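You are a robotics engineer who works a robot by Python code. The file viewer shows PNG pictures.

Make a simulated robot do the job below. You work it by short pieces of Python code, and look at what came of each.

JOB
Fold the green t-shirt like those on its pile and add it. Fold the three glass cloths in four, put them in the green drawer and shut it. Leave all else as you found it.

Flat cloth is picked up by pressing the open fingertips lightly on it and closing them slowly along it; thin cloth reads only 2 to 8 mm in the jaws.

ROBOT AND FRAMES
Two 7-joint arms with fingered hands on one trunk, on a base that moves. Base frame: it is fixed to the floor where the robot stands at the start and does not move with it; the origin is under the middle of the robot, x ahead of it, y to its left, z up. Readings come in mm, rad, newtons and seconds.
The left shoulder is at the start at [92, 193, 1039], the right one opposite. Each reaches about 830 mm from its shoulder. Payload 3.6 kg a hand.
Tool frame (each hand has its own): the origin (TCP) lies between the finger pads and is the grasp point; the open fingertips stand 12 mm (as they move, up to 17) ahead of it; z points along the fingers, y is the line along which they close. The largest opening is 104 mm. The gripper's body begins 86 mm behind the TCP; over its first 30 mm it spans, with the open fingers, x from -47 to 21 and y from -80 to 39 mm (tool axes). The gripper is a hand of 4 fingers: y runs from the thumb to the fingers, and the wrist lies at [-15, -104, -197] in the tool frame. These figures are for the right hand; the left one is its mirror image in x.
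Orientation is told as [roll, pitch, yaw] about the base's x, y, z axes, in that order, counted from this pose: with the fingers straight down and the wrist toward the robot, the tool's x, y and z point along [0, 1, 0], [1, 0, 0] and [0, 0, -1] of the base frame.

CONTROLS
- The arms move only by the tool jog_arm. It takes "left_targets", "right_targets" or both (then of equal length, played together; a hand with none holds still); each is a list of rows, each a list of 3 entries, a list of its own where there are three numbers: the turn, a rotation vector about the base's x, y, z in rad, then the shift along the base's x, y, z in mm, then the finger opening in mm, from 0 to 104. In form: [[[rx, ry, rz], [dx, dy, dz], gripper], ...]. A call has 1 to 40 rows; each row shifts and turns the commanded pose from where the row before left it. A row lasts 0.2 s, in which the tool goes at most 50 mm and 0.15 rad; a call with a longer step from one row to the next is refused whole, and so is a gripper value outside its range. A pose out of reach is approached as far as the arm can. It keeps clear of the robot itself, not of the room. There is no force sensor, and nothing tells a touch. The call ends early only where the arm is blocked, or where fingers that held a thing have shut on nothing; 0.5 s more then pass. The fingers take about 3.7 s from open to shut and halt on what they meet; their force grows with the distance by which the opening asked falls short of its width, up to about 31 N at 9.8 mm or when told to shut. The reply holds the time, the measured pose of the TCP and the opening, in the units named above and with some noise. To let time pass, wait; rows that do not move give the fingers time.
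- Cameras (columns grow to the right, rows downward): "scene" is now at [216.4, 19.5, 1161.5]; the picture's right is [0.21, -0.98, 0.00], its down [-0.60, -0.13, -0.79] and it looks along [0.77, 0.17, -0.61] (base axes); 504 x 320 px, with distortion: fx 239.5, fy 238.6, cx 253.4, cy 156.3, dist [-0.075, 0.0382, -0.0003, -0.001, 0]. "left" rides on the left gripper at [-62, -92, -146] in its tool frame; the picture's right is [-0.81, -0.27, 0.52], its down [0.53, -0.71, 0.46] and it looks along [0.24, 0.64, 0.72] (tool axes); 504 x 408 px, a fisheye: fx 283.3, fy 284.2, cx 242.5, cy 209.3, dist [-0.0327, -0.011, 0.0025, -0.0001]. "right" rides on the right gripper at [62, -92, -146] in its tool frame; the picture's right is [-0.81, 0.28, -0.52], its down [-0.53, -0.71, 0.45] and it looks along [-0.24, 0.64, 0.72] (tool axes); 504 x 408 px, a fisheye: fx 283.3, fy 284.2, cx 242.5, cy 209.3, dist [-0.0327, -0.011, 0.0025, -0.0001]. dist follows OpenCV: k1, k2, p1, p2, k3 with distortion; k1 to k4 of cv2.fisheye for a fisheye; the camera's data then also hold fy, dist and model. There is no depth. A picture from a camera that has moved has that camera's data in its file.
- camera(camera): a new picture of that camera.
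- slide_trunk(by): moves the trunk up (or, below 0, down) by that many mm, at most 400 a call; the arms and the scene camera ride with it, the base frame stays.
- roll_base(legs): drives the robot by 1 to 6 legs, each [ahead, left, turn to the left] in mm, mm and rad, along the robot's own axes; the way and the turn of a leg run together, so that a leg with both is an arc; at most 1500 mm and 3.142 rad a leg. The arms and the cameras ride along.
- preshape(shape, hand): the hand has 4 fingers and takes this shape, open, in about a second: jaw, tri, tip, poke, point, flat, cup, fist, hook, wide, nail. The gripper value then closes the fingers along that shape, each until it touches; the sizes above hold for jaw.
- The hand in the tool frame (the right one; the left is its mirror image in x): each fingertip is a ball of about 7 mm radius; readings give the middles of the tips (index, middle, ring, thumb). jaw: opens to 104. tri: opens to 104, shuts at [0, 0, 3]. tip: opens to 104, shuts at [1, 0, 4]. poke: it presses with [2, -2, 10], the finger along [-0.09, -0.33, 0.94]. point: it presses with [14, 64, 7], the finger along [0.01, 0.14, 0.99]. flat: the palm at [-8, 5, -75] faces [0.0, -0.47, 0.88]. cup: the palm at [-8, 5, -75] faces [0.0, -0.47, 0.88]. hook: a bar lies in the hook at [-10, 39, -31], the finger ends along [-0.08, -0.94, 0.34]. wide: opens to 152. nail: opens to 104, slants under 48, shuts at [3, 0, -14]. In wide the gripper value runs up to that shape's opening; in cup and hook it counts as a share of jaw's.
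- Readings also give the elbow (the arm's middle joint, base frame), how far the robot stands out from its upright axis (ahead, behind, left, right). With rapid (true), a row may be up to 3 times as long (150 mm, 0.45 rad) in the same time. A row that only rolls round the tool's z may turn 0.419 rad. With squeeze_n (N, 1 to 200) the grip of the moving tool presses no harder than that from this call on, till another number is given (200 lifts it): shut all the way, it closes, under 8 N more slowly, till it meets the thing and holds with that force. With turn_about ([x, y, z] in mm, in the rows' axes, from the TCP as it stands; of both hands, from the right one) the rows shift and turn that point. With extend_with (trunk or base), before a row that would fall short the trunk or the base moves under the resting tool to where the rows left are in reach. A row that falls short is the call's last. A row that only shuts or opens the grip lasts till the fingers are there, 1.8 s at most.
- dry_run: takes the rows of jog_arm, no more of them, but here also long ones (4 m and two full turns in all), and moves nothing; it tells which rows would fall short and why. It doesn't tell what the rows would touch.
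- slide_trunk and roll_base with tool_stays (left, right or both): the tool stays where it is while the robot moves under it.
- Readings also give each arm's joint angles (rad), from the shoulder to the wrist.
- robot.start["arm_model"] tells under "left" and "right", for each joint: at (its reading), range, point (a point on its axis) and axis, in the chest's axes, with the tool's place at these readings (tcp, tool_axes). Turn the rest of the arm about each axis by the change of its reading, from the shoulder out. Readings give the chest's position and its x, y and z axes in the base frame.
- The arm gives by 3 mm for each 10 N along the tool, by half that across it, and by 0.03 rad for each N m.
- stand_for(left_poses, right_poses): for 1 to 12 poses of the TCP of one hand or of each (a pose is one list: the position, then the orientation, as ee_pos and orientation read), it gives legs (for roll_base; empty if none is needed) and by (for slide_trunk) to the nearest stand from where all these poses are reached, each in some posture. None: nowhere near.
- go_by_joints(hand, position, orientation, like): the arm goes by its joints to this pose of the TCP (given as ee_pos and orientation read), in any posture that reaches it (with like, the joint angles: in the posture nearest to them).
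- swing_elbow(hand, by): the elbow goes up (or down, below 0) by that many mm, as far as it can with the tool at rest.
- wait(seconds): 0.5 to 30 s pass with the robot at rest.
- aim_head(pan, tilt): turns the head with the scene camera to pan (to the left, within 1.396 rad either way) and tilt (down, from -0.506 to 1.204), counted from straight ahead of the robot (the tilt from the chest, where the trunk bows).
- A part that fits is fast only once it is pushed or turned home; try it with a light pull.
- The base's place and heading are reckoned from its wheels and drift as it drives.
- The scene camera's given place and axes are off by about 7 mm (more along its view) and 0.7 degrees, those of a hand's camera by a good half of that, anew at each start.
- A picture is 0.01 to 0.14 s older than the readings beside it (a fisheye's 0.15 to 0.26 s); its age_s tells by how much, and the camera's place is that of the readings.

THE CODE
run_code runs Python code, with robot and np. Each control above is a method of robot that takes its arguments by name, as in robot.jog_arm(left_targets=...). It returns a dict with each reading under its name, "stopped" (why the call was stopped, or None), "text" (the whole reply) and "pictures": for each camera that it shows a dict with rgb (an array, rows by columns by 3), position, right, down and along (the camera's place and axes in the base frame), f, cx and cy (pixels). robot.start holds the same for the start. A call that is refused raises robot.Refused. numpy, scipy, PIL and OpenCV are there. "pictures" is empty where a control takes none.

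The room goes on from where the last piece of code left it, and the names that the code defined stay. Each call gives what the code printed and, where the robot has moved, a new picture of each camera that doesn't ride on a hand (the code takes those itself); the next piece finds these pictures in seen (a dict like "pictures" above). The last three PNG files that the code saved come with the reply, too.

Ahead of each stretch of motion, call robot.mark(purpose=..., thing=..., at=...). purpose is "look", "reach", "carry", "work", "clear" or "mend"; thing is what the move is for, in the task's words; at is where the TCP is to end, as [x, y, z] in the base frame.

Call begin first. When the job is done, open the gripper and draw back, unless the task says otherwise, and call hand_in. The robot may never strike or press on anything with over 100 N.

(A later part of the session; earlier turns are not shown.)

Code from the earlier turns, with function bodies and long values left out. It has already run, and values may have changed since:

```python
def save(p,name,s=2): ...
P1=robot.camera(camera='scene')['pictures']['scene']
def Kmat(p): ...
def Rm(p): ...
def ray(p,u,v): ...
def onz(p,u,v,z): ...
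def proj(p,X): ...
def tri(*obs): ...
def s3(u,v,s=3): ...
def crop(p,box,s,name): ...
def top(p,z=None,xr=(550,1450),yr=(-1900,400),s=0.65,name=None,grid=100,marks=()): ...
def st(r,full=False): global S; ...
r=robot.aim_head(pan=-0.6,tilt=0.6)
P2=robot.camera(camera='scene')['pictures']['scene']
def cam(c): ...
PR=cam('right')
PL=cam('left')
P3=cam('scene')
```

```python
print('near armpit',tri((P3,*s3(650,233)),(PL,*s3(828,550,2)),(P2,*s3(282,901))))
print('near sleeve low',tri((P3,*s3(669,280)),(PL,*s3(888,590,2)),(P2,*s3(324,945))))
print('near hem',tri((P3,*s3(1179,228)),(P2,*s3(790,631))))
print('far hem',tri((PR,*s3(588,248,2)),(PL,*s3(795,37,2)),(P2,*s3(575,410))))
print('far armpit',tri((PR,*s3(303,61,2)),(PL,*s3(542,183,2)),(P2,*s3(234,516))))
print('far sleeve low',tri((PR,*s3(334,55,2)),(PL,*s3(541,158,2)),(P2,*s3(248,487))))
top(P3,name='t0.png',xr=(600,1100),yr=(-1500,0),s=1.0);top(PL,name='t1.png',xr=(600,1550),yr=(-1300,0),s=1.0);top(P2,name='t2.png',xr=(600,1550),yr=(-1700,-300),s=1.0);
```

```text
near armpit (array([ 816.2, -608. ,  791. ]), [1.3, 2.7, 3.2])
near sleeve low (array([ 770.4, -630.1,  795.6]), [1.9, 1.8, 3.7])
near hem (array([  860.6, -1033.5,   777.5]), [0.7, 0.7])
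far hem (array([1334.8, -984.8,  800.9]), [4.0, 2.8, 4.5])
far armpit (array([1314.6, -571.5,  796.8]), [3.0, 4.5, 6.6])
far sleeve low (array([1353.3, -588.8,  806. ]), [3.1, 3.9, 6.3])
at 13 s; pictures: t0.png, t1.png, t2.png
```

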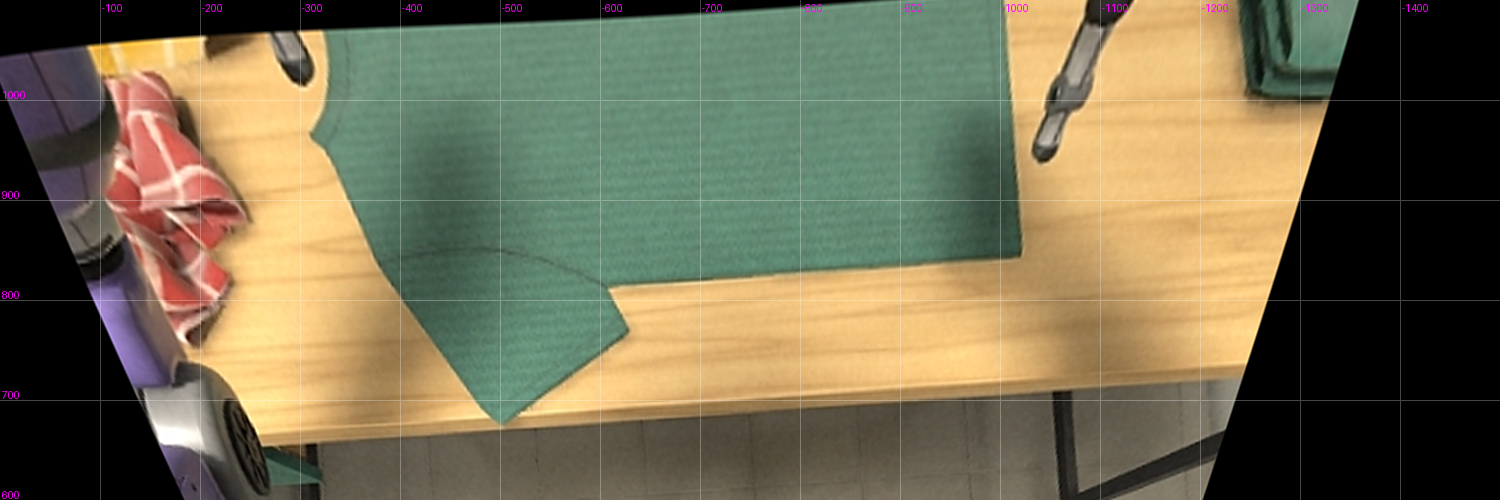

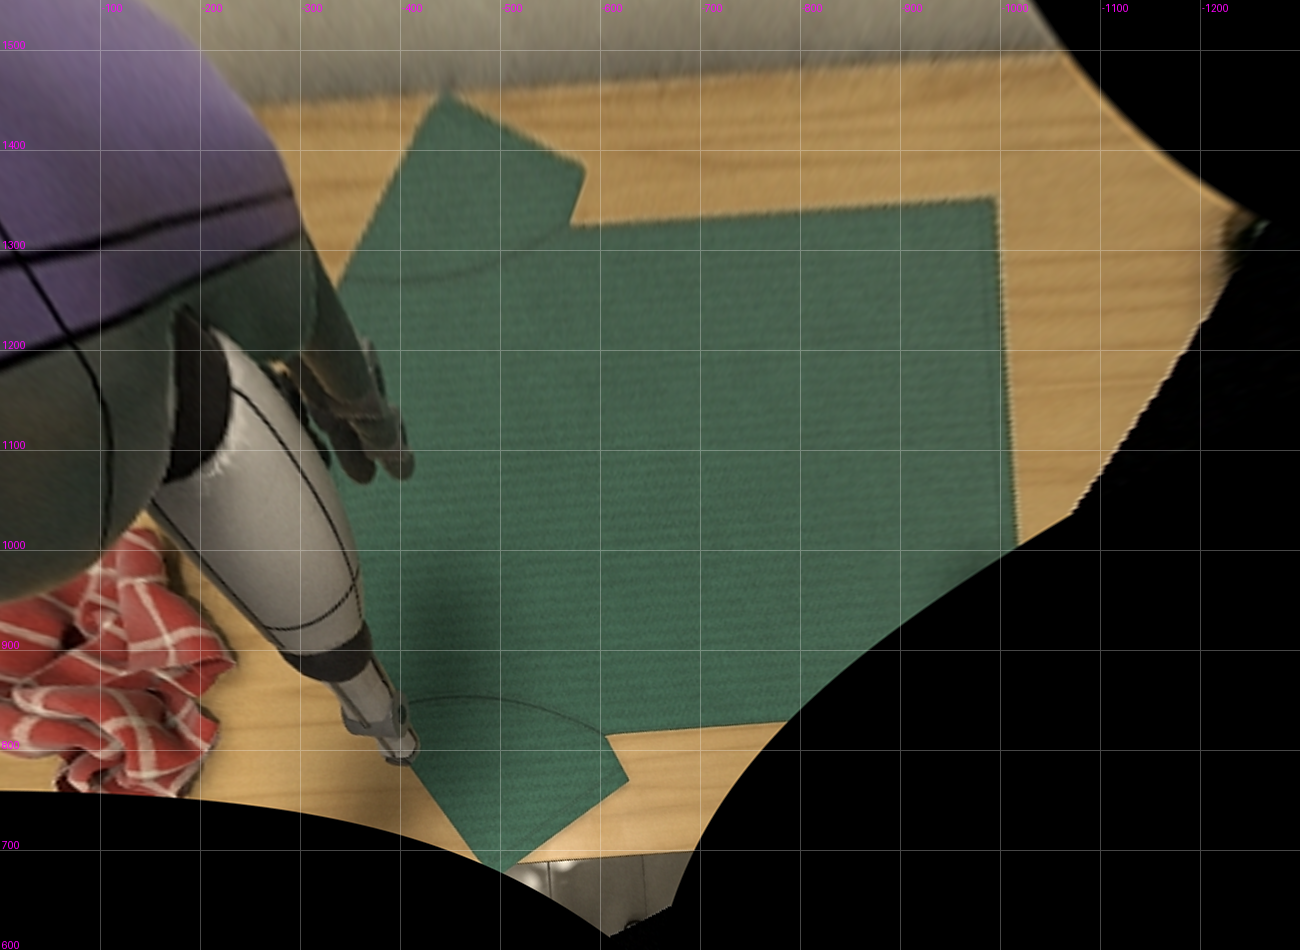

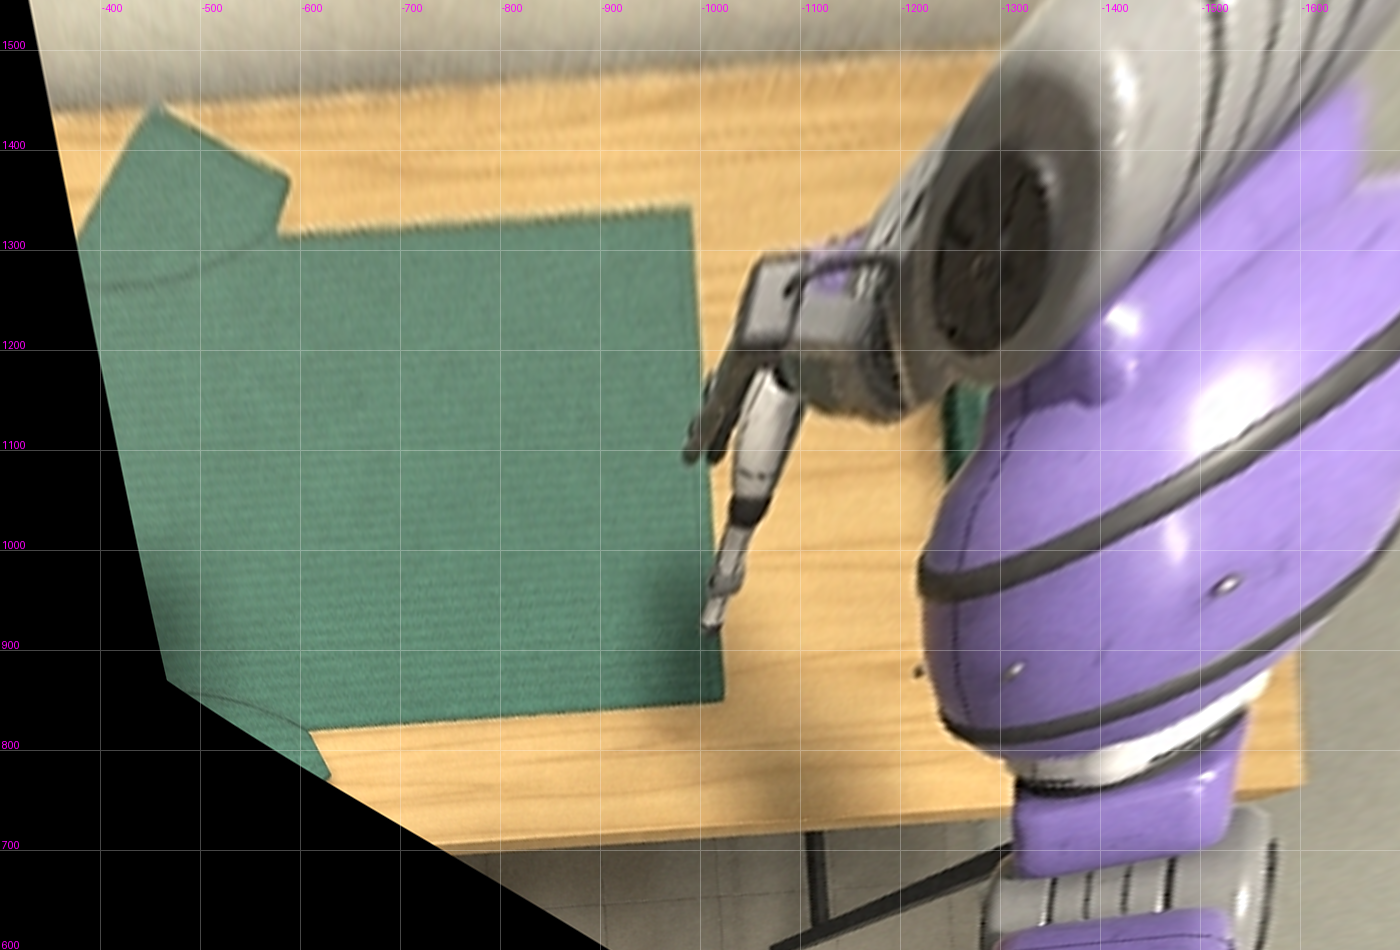

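```python
from scipy.spatial.transform import Rotation as Ro, Slerp
from scipy.optimize import least_squares
AM=robot.start['arm_model']
R0=np.array([[0,1,0],[1,0,0],[0,0,-1.]]).T   # columns = tool axes
def Rof(o): return Ro.from_euler('xyz',o).as_matrix()@R0
def Oof(R): return Ro.from_matrix(R@R0.T).as_euler('xyz')
def fk(h,q):
    m=AM[h];R=np.eye(3);t=np.zeros(3);pts=[]
    for i in range(7):
        a=np.array(m['axis'][i]);a=a/np.linalg.norm(a);p=np.array(m['point'][i])
        pts.append(R@p+t)
        Ri=Ro.from_rotvec(a*(q[i]-m['at'][i])).as_matrix()
        t=t+R@(p-Ri@p);R=R@Ri
    return R@np.array(m['tcp'])+t,R@np.array(m['tool_axes']).T,np.array(pts)
def chest(S): return np.array(S['chest position']),np.array(S['chest axes']).T
def fkw(h,q,C=None):
    c,Rc=C or chest(S);p,R,pts=fk(h,q);return Rc@p+c,Rc@R,pts@Rc.T+c
for h in('left','right'):
    p,R,pts=fkw(h,S[h+'_joint angles']);print(p.round(1),S[h+'_ee_pos'],Oof(R).round(3),pts.round(0))
def ik(h,pos,ori,C=None,q0=None,w=3.):
    q0=np.array(S[h+'_joint angles'] if q0 is None else q0,float)
    rg=np.array(AM[h]['range']);Rt=Rof(ori)
    def f(q):
        p,R,_=fkw(h,q,C)
        return np.r_[p-pos,300*Ro.from_matrix(R@Rt.T).as_rotvec(),w*0.3*(q-q0)]
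    s=least_squares(f,np.clip(q0,rg[:,0]+1e-3,rg[:,1]-1e-3),bounds=(rg[:,0],rg[:,1]))
    return s.x,np.linalg.norm(s.fun[:6])
def mkC(bx,by,hd,tz):
    # trunk offset tz from the start height
    z=1051+0.93*tz; bow=0.626-0.115*tz/120; x=76.3-20.5*tz/120
    Rz=Ro.from_euler('z',hd).as_matrix()
    return np.array([bx,by,0])+Rz@np.array([x,0,z]),Rz@Ro.from_euler('y',bow).as_matrix()
for tz in(0,60,120,200):
    C=mkC(0,0,0,tz);row=[]
    for x in (200,250,300,350,400,600,700,725,750,775,800,825):
        q,e=ik('left',np.array([x,240,808]),[0,0,0],C);row.append((x,round(e)))
    print(tz,row)
```

```text
[ 823.9 -485.9 1011.1] [823.8, -486.2, 1011.3] [-0.001 -0.002  0.059] [[ 359. -597. 1153.]
 [ 355. -529. 1153.]
 [ 412. -481. 1096.]
 [ 568. -375.  982.]
 [ 634. -400. 1049.]
 [ 718. -477. 1208.]
 [ 751. -475. 1164.]]
[ 838.1 -928.   958.1] [837.9, -927.8, 958.6] [ 0.    -0.001  0.057] [[  373.  -845.  1153.]
 [  377.  -913.  1153.]
 [  423.  -981.  1108.]
 [  557. -1128.  1012.]
 [  631. -1080.  1053.]
 [  734.  -949.  1155.]
 [  768.  -947.  1111.]]
0 [(200, 138), (250, 126), (300, 97), (350, 62), (400, 23), (600, 0), (700, 0), (725, 0), (750, 0), (775, 0), (800, 4), (825, 25)]
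60 [(200, 112), (250, 102), (300, 76), (350, 41), (400, 2), (600, 0), (700, 0), (725, 0), (750, 0), (775, 0), (800, 17), (825, 38)]
120 [(200, 73), (250, 62), (300, 38), (350, 6), (400, 0), (600, 0), (700, 0), (725, 0), (750, 0), (775, 14), (800, 35), (825, 56)]
200 [(200, 7), (250, 0), (300, 0), (350, 0), (400, 0), (600, 0), (700, 0), (725, 3), (750, 24), (775, 45), (800, 66), (825, 87)]
at 13 s; pictures: none, as the robot has not moved
```

```python
def segd(p0,p1,a,b):
    ts=np.linspace(0,1,40)[:,None];A=p0+(p1-p0)*ts;B=a+(b-a)*ts
    return np.linalg.norm(A[:,None]-B[None],axis=2).min()
pile=np.array([[1005,-1250,830],[1020,-1550,830],[1340,-1230,830],[1355,-1530,830.]])
eye=np.array(P2['position'])
print(eye)
for pos in ([875,-990,850],[800,-900,850],[800,-800,850],[750,-800,850],[700,-850,850],[700,-950,850],[875,-990,1100]):
    q,e=ik('right',np.array(pos),[0,0,0.06]);p,R,pts=fkw('right',q)
    print(pos,round(e),[round(min(segd(eye,c,pts[3],pts[5]),segd(eye,c,pts[5],p)+20)) for c in pile])
```

```text
[ 473.2 -767.9 1284.2]
[875, -990, 850] 0 [10, 78, 93, 82]
[800, -900, 850] 0 [64, 119, 107, 128]
[800, -800, 850] 0 [115, 166, 134, 171]
[750, -800, 850] 0 [126, 171, 145, 175]
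[700, -850, 850] 0 [114, 151, 153, 163]
[700, -950, 850] 0 [104, 112, 177, 157]
[875, -990, 1100] 0 [136, 52, 47, 94]
at 13 s; pictures: none, as the robot has not moved
```

```python
GAP={'left':104.,'right':104.}
CMD={}
def sync(hs=('left','right')):
    for h in hs: CMD[h]=(np.array(S[h+'_ee_pos'],float),Rof(S[h+'_orientation']))
sync()
def dense(h,wps):
    # wps: list of (pos, ori, gap); None keeps the value before
    P=[CMD[h][0]];Rs=[CMD[h][1]];G=[GAP[h]]
    for w in wps:
        w=list(w)+[None]*(3-len(w))
        P.append(P[-1] if w[0] is None else np.array(w[0],float))
        Rs.append(Rs[-1] if w[1] is None else (np.array(w[1]) if np.ndim(w[1])==2 else Rof(w[1])))
        G.append(G[-1] if w[2] is None else float(w[2]))
    return np.array(P),Rs,np.array(G)
def plan(L=None,R=None,step=40,rstep=0.12,smooth=0.,nmin=1,ease=True):
    hs={h:dense(h,w) for h,w in(('left',L),('right',R)) if w}
    n=len(next(iter(hs.values()))[0])-1
    cost=np.zeros(n)
    for P,Rs,G in hs.values():
        assert len(P)==n+1
        for i in range(n):
            cost[i]=max(cost[i],np.linalg.norm(P[i+1]-P[i])/step,Ro.from_matrix(Rs[i+1]@Rs[i].T).magnitude()/rstep,1e-3)
    T=np.r_[0,np.cumsum(cost)]
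    N=max(nmin,int(np.ceil(T[-1]+(1 if ease and T[-1]>1.5 else 0))))
    if ease and N>=3:
        w=np.ones(N);w[0]=w[-1]=0.5;tt=np.r_[0,np.cumsum(w)]/w.sum()*T[-1]
    else: tt=np.linspace(0,T[-1],N+1)
    tt=np.clip(tt,0,T[-1])
    out={}
    for h,(P,Rs,G) in hs.items():
        f=lambda t:np.stack([np.interp(t,T,P[:,k]) for k in range(3)],-1)
        Pp=f(tt)
        if smooth>0:
            for i in range(1,N):
                s=min(smooth,tt[i],T[-1]-tt[i]);Pp[i]=f(tt[i]+np.linspace(-s,s,9)).mean(0)
        Rr=Slerp(T,Ro.from_matrix(np.array(Rs)))(tt).as_matrix()
        idx=np.clip(np.searchsorted(T,tt,side='left'),0,n)
        rows=[[Ro.from_matrix(Rr[i+1]@Rr[i].T).as_rotvec().tolist(),(Pp[i+1]-Pp[i]).tolist(),float(G[max(1,idx[i+1])])] for i in range(N)]
        out[h]=(rows,Pp[-1],Rr[-1],G[-1])
    return out
def go(L=None,R=None,dry=False,quiet=False,kw=None,**k):
    global S
    out=plan(L,R,**k);N=len(next(iter(out.values()))[0])
    if dry:
        r=robot.dry_run(**{h+'_targets':v[0][:40] for h,v in out.items()});print('rows',N,r['text']);return r
    for i in range(0,N,40):
        r=robot.jog_arm(**{h+'_targets':v[0][i:i+40] for h,v in out.items()},**(kw or {}))
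        S=r
        if r['stopped']: break
    for h,v in out.items():
        CMD[h]=(v[1],v[2]);GAP[h]=v[3]
    err={h:(np.array(r[h+'_ee_pos'])-v[1]).round(1).tolist() for h,v in out.items()}
    if r['stopped'] or max(np.linalg.norm(e) for e in err.values())>15:
        print('!! OFF',r['stopped'],err);print(r['text']);sync(list(out));raise RuntimeError('stopped')
    if not quiet: print('t',r['time_s'],'rows',N,'err',err,'gaps',r['left_finger_gap'],r['right_finger_gap'])
    return r
HD=0.065
robot.mark(purpose='reach',thing='green t-shirt, near edge',at=[790,-850,860])
r=go(L=[([760,-500,900],[0,0,HD],50)],R=[([790,-850,860],[0,0,HD],50)])
robot.mark(purpose='look',thing='pile of t-shirts',at=[790,-850,860])
r=robot.aim_head(pan=-0.75,tilt=0.5);st(r)
print(r['left_fingertips'],r['right_fingertips'])
P4=cam('scene');save(P4,'s1.png',3)
top(P4,name='t0.png',xr=(900,1500),yr=(-1700,-1100),s=1.6,z=830,grid=50);
```

```text
t 14.2 rows 5 err {'left': [0.0, 0.6, -0.2], 'right': [-0.1, 1.0, 0.5]} gaps 47.2 47.2
t 15.7 stopped None
left [760.3, -499.4, 900.1] [0.0, -0.003, 0.066] gap 49.2 q [0.963, 0.728, -0.408, 2.271, 0.55, -1.71, 0.73] elb [473.0, -322.0, 948.0]
right [790.1, -849.4, 859.8] [0.0, -0.002, 0.065] gap 49.5 q [1.066, 0.728, -0.703, 2.194, 0.464, -1.595, 0.89] elb [536.0, -1097.0, 956.0]
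base [290.4, -721.4, 0.059] out [560.0, 260.0, 470.0, 460.0] chest [348.5, -721.3, 1162.8] [0.8708, 0.05, -0.4892] trunk [-386.0, 150.0]
[[-5.8, 32.3, 4.3], [10.6, 32.1, 4.5], [26.7, 33.0, -0.3], [-0.3, -32.4, 2.6]] [[6.6, 32.0, 3.1], [-10.9, 31.2, 3.6], [-27.1, 33.1, -0.9], [-0.2, -33.4, 2.7]]
at 16 s; pictures: scene, s1.png, t0.png
```

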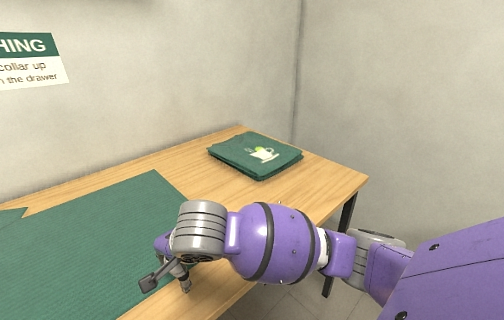

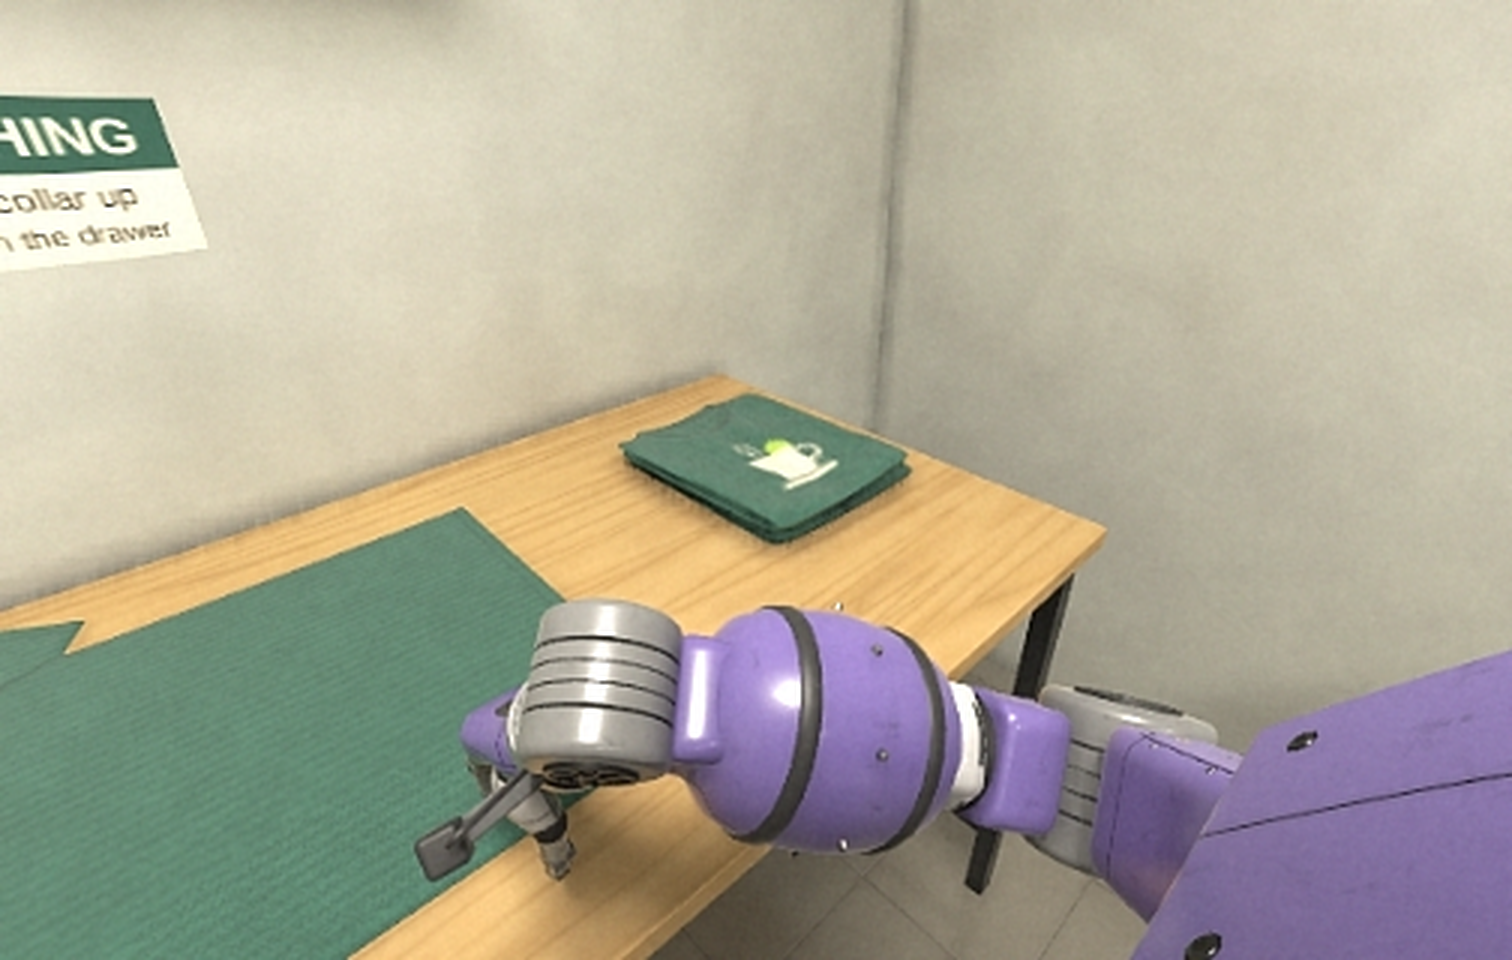

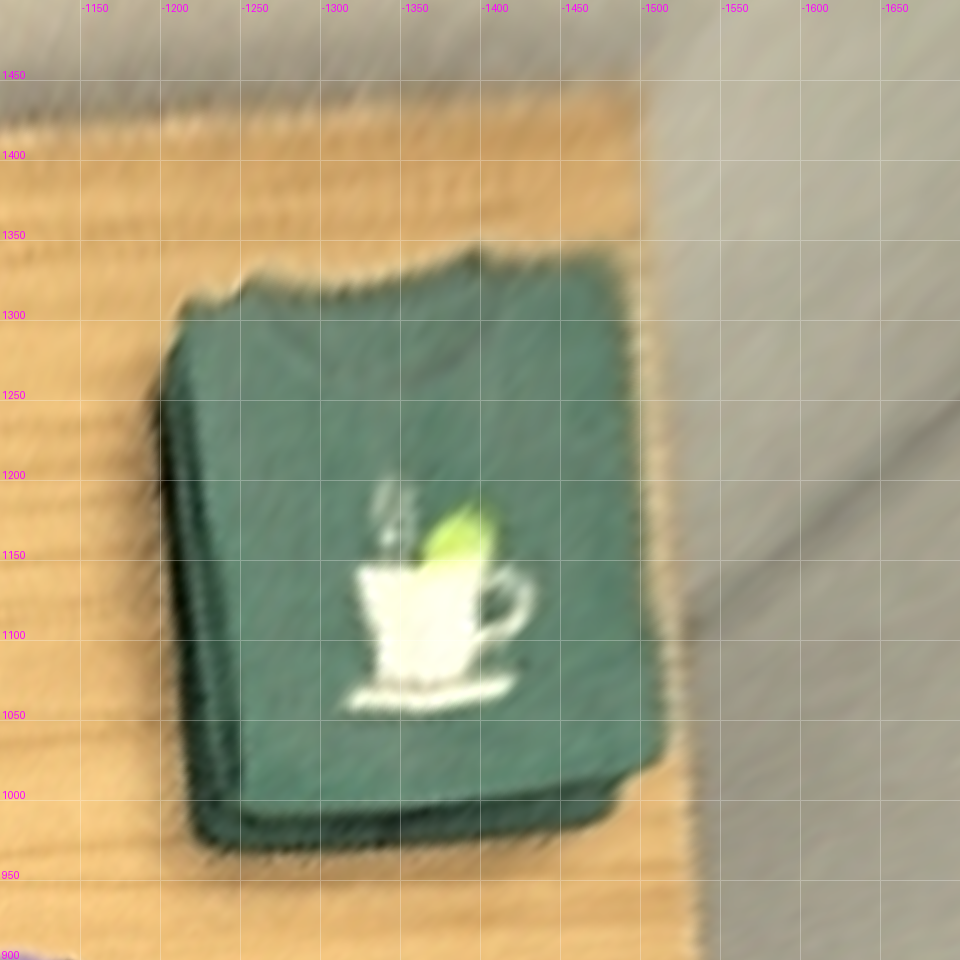

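```python
def s10(u,v,ox,oy,s=10): return (ox+(u+.5)/s-.5,oy+(v+.5)/s-.5)
crop(P4,(200,120,310,190),10,'c1.png')
crop(P3,(440,0,504,45),12,'c2.png')
print(tri((P1,*s10(182,183,300,110)),(P4,*s3(618,446))))
print(tri((P1,*s10(630,290,300,110)),(P4,*s3(783,527))))
print(tri((P1,*s10(840,222,300,110)),(P4,*s3(908,456))))
print(tri((P1,*s10(410,135,300,110)),(P4,*s3(752,393))))
print(tri((P1,*s10(620,335,300,110)),(P4,*s3(780,543)),(P3,*s3(1412,92))))
for z in(795,815,825,835,845):
    c=[onz(P4,*s3(*u),z)[:2] for u in((618,446),(783,527),(908,456),(752,393))]
    print(z,np.round(c),[round(np.linalg.norm(c[i]-c[i-1])) for i in range(4)])
```

```text
(array([ 1292.9, -1206.1,   835.9]), [1.0, 1.0])
(array([  991.3, -1253.4,   830.3]), [2.2, 2.2])
(array([ 1013.9, -1503.9,   832.5]), [1.3, 1.3])
(array([ 1335.4, -1484.9,   829.7]), [0.5, 0.5])
(array([  992.4, -1245.9,   805.9]), [5.7, 5.2, 6.7])
795 [[ 1369. -1244.]
 [ 1034. -1290.]
 [ 1060. -1563.]
 [ 1401. -1538.]] [295, 338, 275, 342]
815 [[ 1333. -1226.]
 [ 1012. -1269.]
 [ 1036. -1532.]
 [ 1364. -1508.]] [283, 324, 264, 328]
825 [[ 1315. -1217.]
 [ 1000. -1259.]
 [ 1025. -1516.]
 [ 1345. -1492.]] [277, 317, 258, 322]
835 [[ 1297. -1207.]
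 [  989. -1249.]
 [ 1013. -1500.]
 [ 1327. -1477.]] [272, 311, 253, 315]
845 [[ 1279. -1198.]
 [  978. -1239.]
 [ 1001. -1485.]
 [ 1308. -1462.]] [266, 304, 247, 308]
at 16 s; pictures: c1.png, c2.png
```

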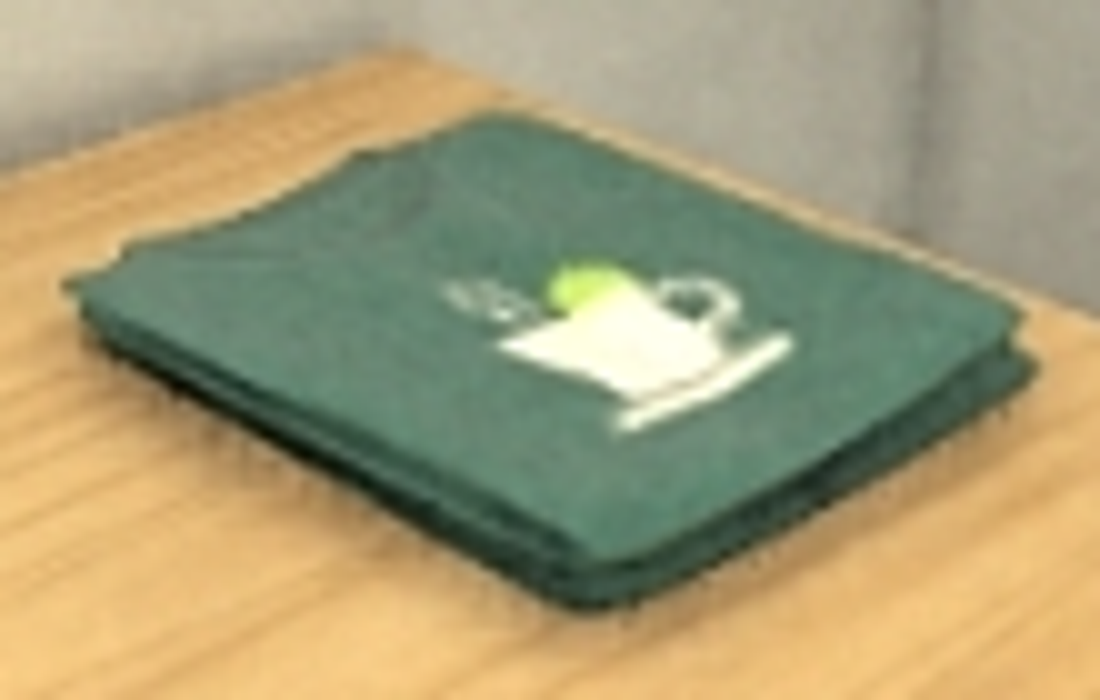

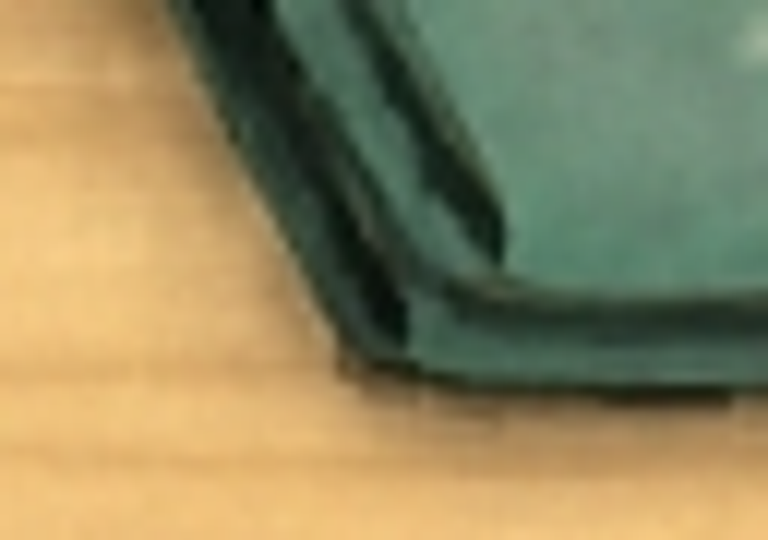

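```python
PL2=cam('left');PR2=cam('right');save(PL2,'left.png');save(PR2,'right.png')
```

```text
at 16 s; pictures: left.png, right.png
```

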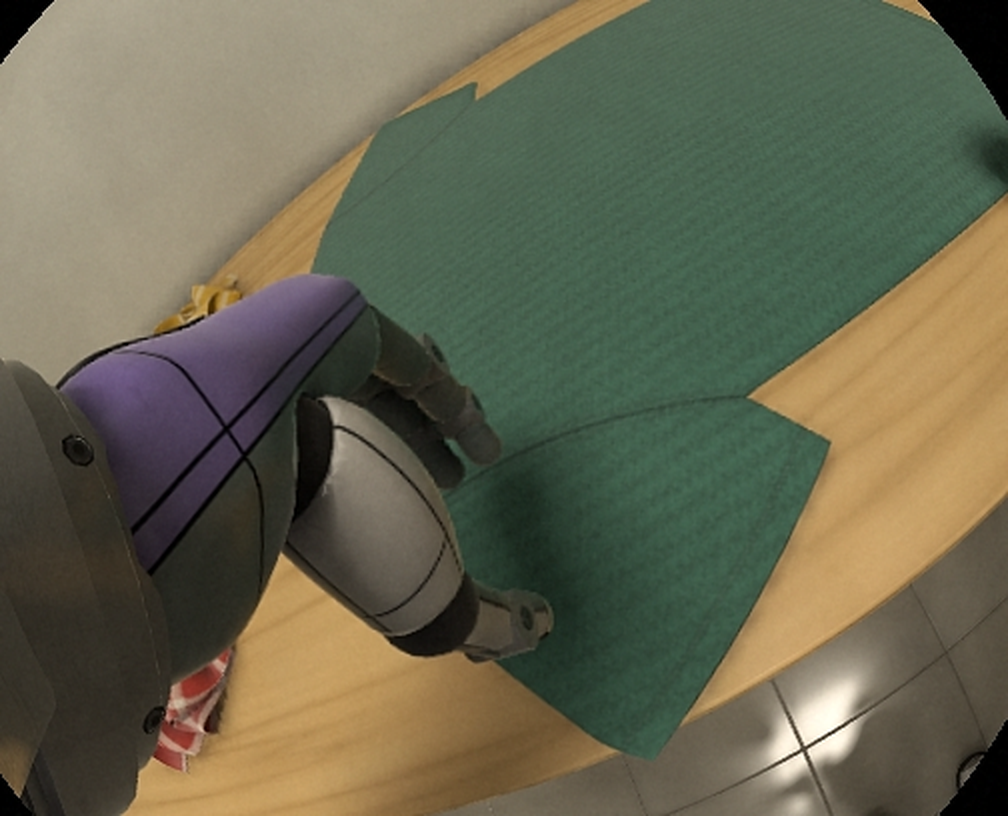

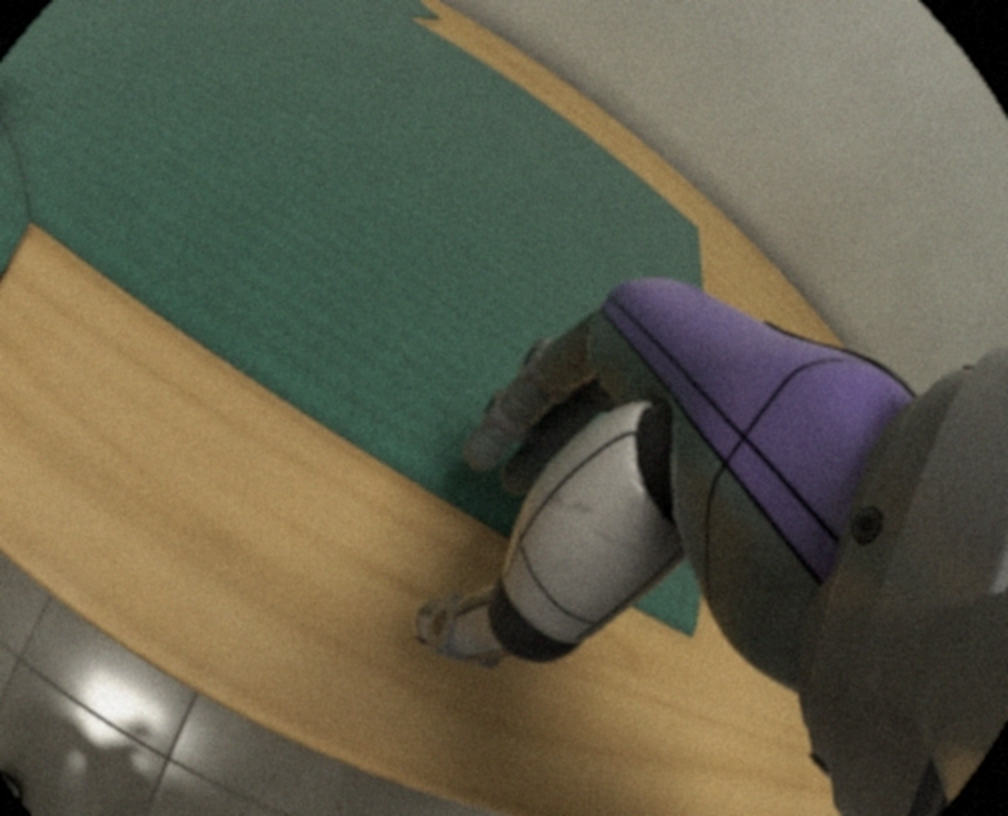

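```python
print('armpit LR',tri((PL2,*s3(749,398,2)),(PR2,*s3(30,223,2))))
print('armpit all',tri((PL2,*s3(749,398,2)),(PR2,*s3(30,223,2)),(P3,*s3(650,233)),(PL,*s3(828,550,2))))
print('sleeve low',tri((PL2,*s3(831,442,2)),(PL,*s3(888,590,2)),(P3,*s3(669,280))))
print('tip',tri((PL2,*s3(654,761,2)),(P3,*s3(477,384))))
print('hem',tri((PR2,*s3(693,636,2)),(P3,*s3(1179,228)),(P2,*s3(790,631))))
print('far hem',tri((PR2,*s3(697,228,2)),(PL,*s3(795,37,2)),(PR,*s3(588,248,2))))
for z in(792,795,798): print(z,onz(PL2,*s3(749,398,2),z).round(1),onz(PR2,*s3(30,223,2),z).round(1),onz(PL2,*s3(654,761,2),z).round(1),onz(PR2,*s3(693,636,2),z).round(1))
for bx in (340,360,380):
    C=mkC(bx,-735,0.06,120)
    print(bx,[round(ik(h,np.array(p),o,C)[1]) for h,p,o in(('left',[730,-500,807],[0,0,0.07]),('left',[1115,-472,815],[0,0,0.07]),('left',[930,-490,960],[0,0,0.07]),('right',[876,-985,807],[0,0,0.6]),('right',[1035,-972,815],[0,0,0.]))])
```

```text
armpit LR (array([ 809.6, -605.1,  801.9]), [0.6, 0.6])
armpit all (array([ 811. , -606.2,  798.9]), [1.1, 2.9, 4.7, 2.0])
sleeve low (array([ 769.4, -629.2,  795.5]), [1.2, 0.5, 0.7])
tip (array([ 674.6, -500.8,  794.5]), [2.5, 2.5])
hem (array([  845.8, -1023. ,   795.1]), [0.6, 1.4, 1.7])
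far hem (array([1334.4, -982.8,  800.7]), [2.6, 3.4, 2.1])
792 [ 815.9 -606.7  792. ] [ 814.4 -596.3  792. ] [ 673.7 -497.6  792. ] [  847.4 -1026.6   792. ]
795 [ 814.2 -606.2  795. ] [ 812.7 -599.   795. ] [ 673.7 -498.5  795. ] [  845.3 -1023.3   795. ]
798 [ 812.5 -605.8  798. ] [ 811.  -601.8  798. ] [ 673.7 -499.3  798. ] [  843.1 -1020.    798. ]
340 [0, 22, 0, 0, 0]
360 [0, 6, 0, 0, 0]
380 [2, 0, 0, 0, 0]
at 16 s; pictures: none, as the robot has not moved
```

```python
robot.mark(purpose='reach',thing='green t-shirt, near sleeve and hem corner',at=[876,-985,808])
r=robot.aim_head(pan=0,tilt=0.95)
r=robot.roll_base(legs=[[78,-15,0.0]],tool_stays='both');st(r);sync()
r=go(L=[([732,-500,825],[0,0,0.07],46)],R=[([876,-986,825],[0,0,0.7],46)])
st(r)
PL2=cam('left');PR2=cam('right');save(PL2,'left.png');save(PR2,'right.png')
def tips(h,r=None):
    r=r or S
    return (np.array(r[h+'_fingertips'])@Rof(r[h+'_orientation']).T+np.array(r[h+'_ee_pos'])).round(1)
print(tips('left'),tips('right'))
```

```text
t 19.2 stopped None
left [759.6, -498.2, 900.5] [0.0, -0.003, 0.068] gap 49.5 q [0.77, 0.843, -0.29, 2.492, 0.588, -1.724, 0.806] elb [485.0, -304.0, 953.0]
right [790.3, -848.9, 860.4] [-0.002, -0.004, 0.066] gap 49.5 q [0.965, 0.761, -0.721, 2.409, 0.396, -1.702, 0.99] elb [575.0, -1114.0, 947.0]
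base [355.2, -730.7, 0.055] out [490.0, 260.0, 500.0, 470.0] chest [410.2, -729.3, 1162.8] [0.8708, 0.0506, -0.489] trunk [-387.0, 150.0]
t 21.2 rows 7 err {'left': [0.0, 0.2, -0.8], 'right': [0.7, 0.0, 0.3]} gaps 45.2 45.2
t 21.2 stopped None
left [732.0, -499.8, 824.2] [0.002, -0.003, 0.068] gap 45.2 q [0.464, 0.869, -0.323, 2.48, 0.358, -1.478, 0.829] elb [421.0, -303.0, 943.0]
right [876.7, -986.0, 825.3] [0.004, 0.002, 0.698] gap 45.2 q [0.976, 1.114, -0.59, 1.813, 1.285, -0.96, -0.206] elb [545.0, -1188.0, 1028.0]
base [355.4, -730.8, 0.055] out [580.0, 260.0, 500.0, 540.0] chest [410.6, -729.1, 1162.8] [0.8708, 0.0505, -0.4891] trunk [-387.0, 150.0]
[[ 762.1 -503.3  821. ]
 [ 761.2 -486.6  820.5]
 [ 760.7 -470.4  824.5]
 [ 701.3 -502.4  820.8]] [[  895.7  -962.6   821. ]
 [  906.5  -974.6   821.1]
 [  918.2  -987.2   824.9]
 [  853.2 -1005.8   822.7]]
at 21 s; pictures: scene, left.png, right.png
```

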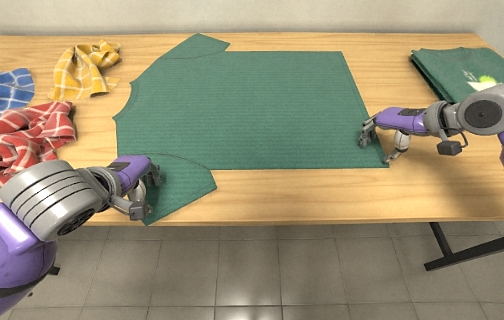

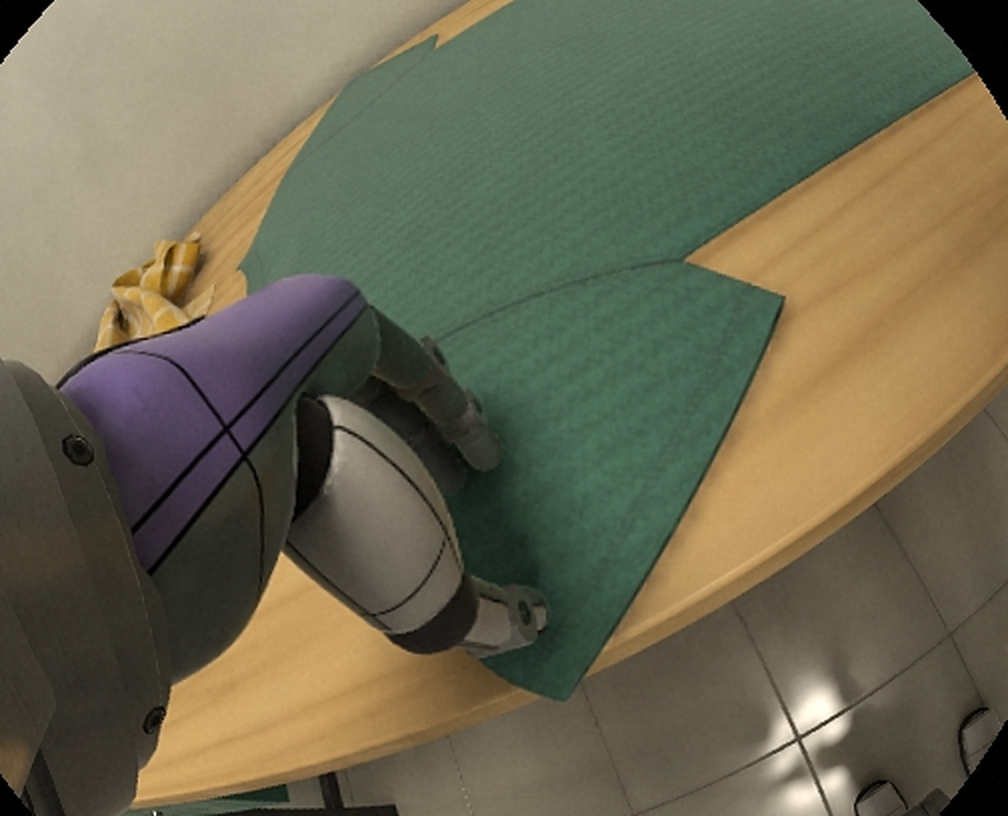

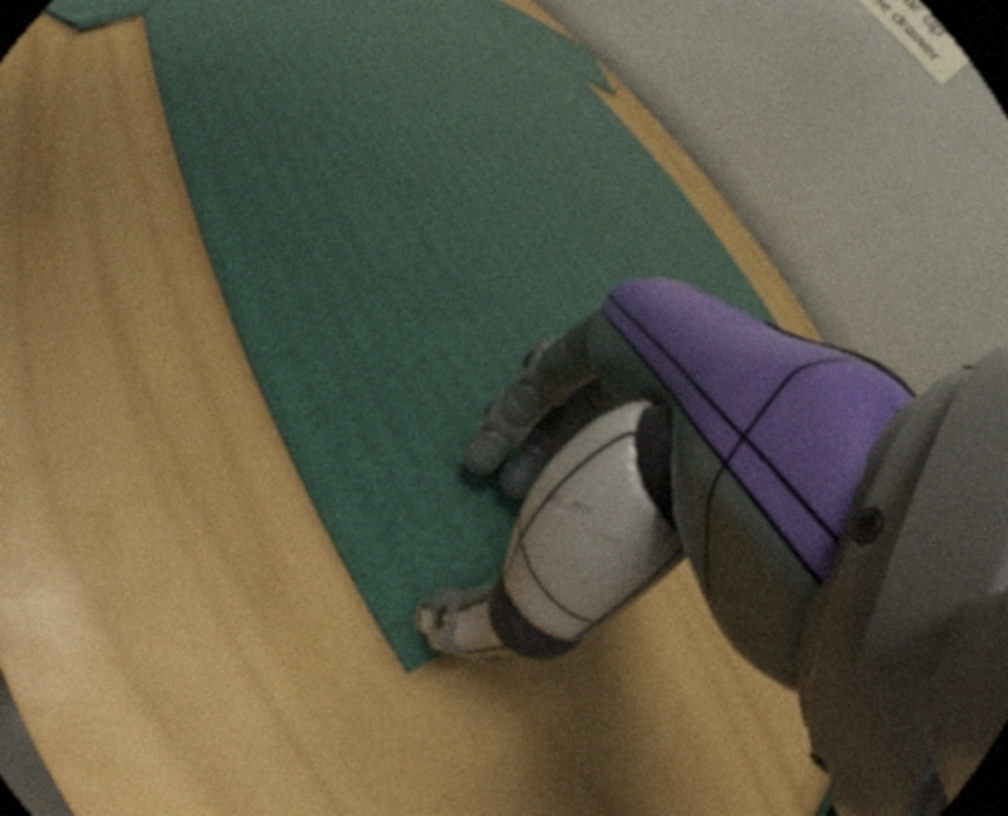

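```python
P5=seen['scene']
top(P5,name='t0.png',xr=(600,1550),yr=(-1600,-200),s=1.0);
print('hem',onz(PR2,*s3(408,673,2),797).round(1),'tip',onz(PL2,*s3(565,701,2),797).round(1))
print('armpit',tri((PL2,*s3(684,260,2)),(PR2,*s3(143,15,2))),'sleeve low',tri((PL2,*s3(785,297,2)),(PR2,*s3(80,31,2))))
```

```text
hem [  841.8 -1019.    797. ] tip [ 674.1 -498.5  797. ]
armpit (array([ 811.1, -604.8,  800.2]), [0.0, 0.0]) sleeve low (array([ 766.1, -627.5,  801.4]), [1.2, 1.2])
at 21 s; pictures: t0.png
```

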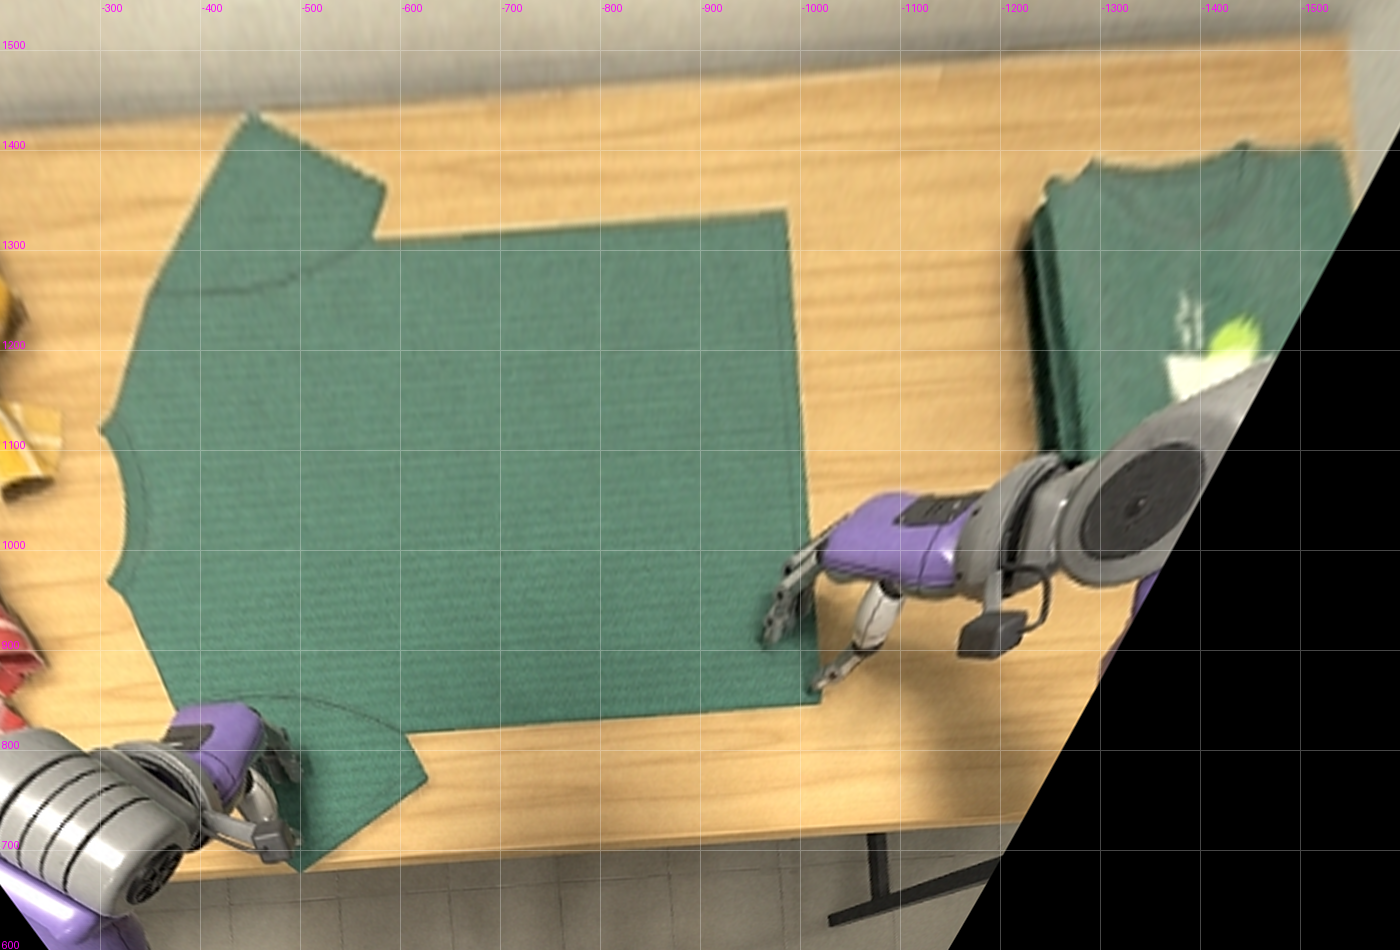

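```python
for z in (812,808,805):
    r=go(L=[([732,-500,z],)],R=[([876,-985,z],)],step=10,ease=False)
    print(z,r['left_ee_pos'],r['right_ee_pos'],r['left_orientation'],r['right_orientation'],tips('left')[:,2],tips('right')[:,2])
    if min(r['left_ee_pos'][2],r['right_ee_pos'][2])-z>1.5: break
```

```text
t 21.9 rows 2 err {'left': [0.5, 0.1, 1.3], 'right': [0.7, -0.2, 2.0]} gaps 45.2 45.2
812 [732.5, -499.9, 813.3] [876.7, -985.2, 814.0] [0.0, -0.007, 0.068] [0.002, -0.002, 0.696] [810.2 809.7 813.7 809.8] [809.8 809.9 813.8 811.2]
t 22.8 rows 1 err {'left': [0.7, 0.1, 4.8], 'right': [1.1, 0.0, 5.4]} gaps 46.0 46.0
808 [732.7, -499.9, 812.8] [877.1, -985.0, 813.4] [0.0, -0.01, 0.066] [0.002, -0.005, 0.696] [809.8 809.3 813.3 809.2] [809.3 810.5 813.3 810.5]
at 23 s; pictures: scene
```

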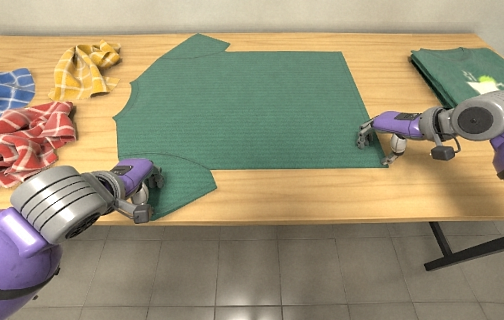

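```python
ZT=801
def pinch(hs,z=None,bias=1.0,dg=3.6,g1=0.):
    """close slowly. bias +1: fingers stay, thumb sweeps; -1: thumb stays; 0 symmetric"""
    global S
    if isinstance(hs,str): hs=[hs]
    n=int(max(GAP[h]-g1 for h in hs)//dg);T={}
    for h in hs:
        b=bias[h] if isinstance(bias,dict) else bias
        zz=z[h] if isinstance(z,dict) else z
        gs=np.linspace(GAP[h],g1,n+1)[1:];y=CMD[h][1][:,1].copy();y[2]=0
        d=y*b*(GAP[h]-g1-3)/2/n;rows=[]
        for i,g in enumerate(gs):
            dd=d.copy()
            if i==0 and zz is not None: dd[2]+=zz-CMD[h][0][2]
            rows.append([[0,0,0],dd.tolist(),float(g)]);CMD[h]=(CMD[h][0]+dd,CMD[h][1])
        rows+=[[[0,0,0],[0,0,0],float(g1)]]*2
        T[h+'_targets']=rows;GAP[h]=g1
    S=robot.jog_arm(**T)
    print('t',S['time_s'],S['stopped'],[(h,S[h+'_finger_gap'],S[h+'_ee_pos']) for h in hs])
    return S
def hands(*hs):
    global PLn,PRn
    if 'left' in hs or not hs: PLn=cam('left');save(PLn,'left.png')
    if 'right' in hs or not hs: PRn=cam('right');save(PRn,'right.png')
robot.mark(purpose='reach',thing='green t-shirt, near sleeve and hem corner',at=[892,-971,811])
pinch(['left','right'],z=811)
print(tips('left'),tips('right'))
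hands()
```

```text
t 26.1 None [('left', 3.0, [754.0, -499.3, 812.7]), ('right', 0.0, [893.7, -970.3, 814.2])]
[[ 764.  -504.9  810.1]
 [ 757.9 -487.7  812.6]
 [ 756.9 -472.   812.2]
 [ 759.5 -497.   816.1]] [[ 893.1 -962.   809.2]
 [ 901.8 -977.   810. ]
 [ 909.8 -991.7  813.3]
 [ 890.4 -972.3  810.4]]
at 27 s; pictures: scene, left.png, right.png
```

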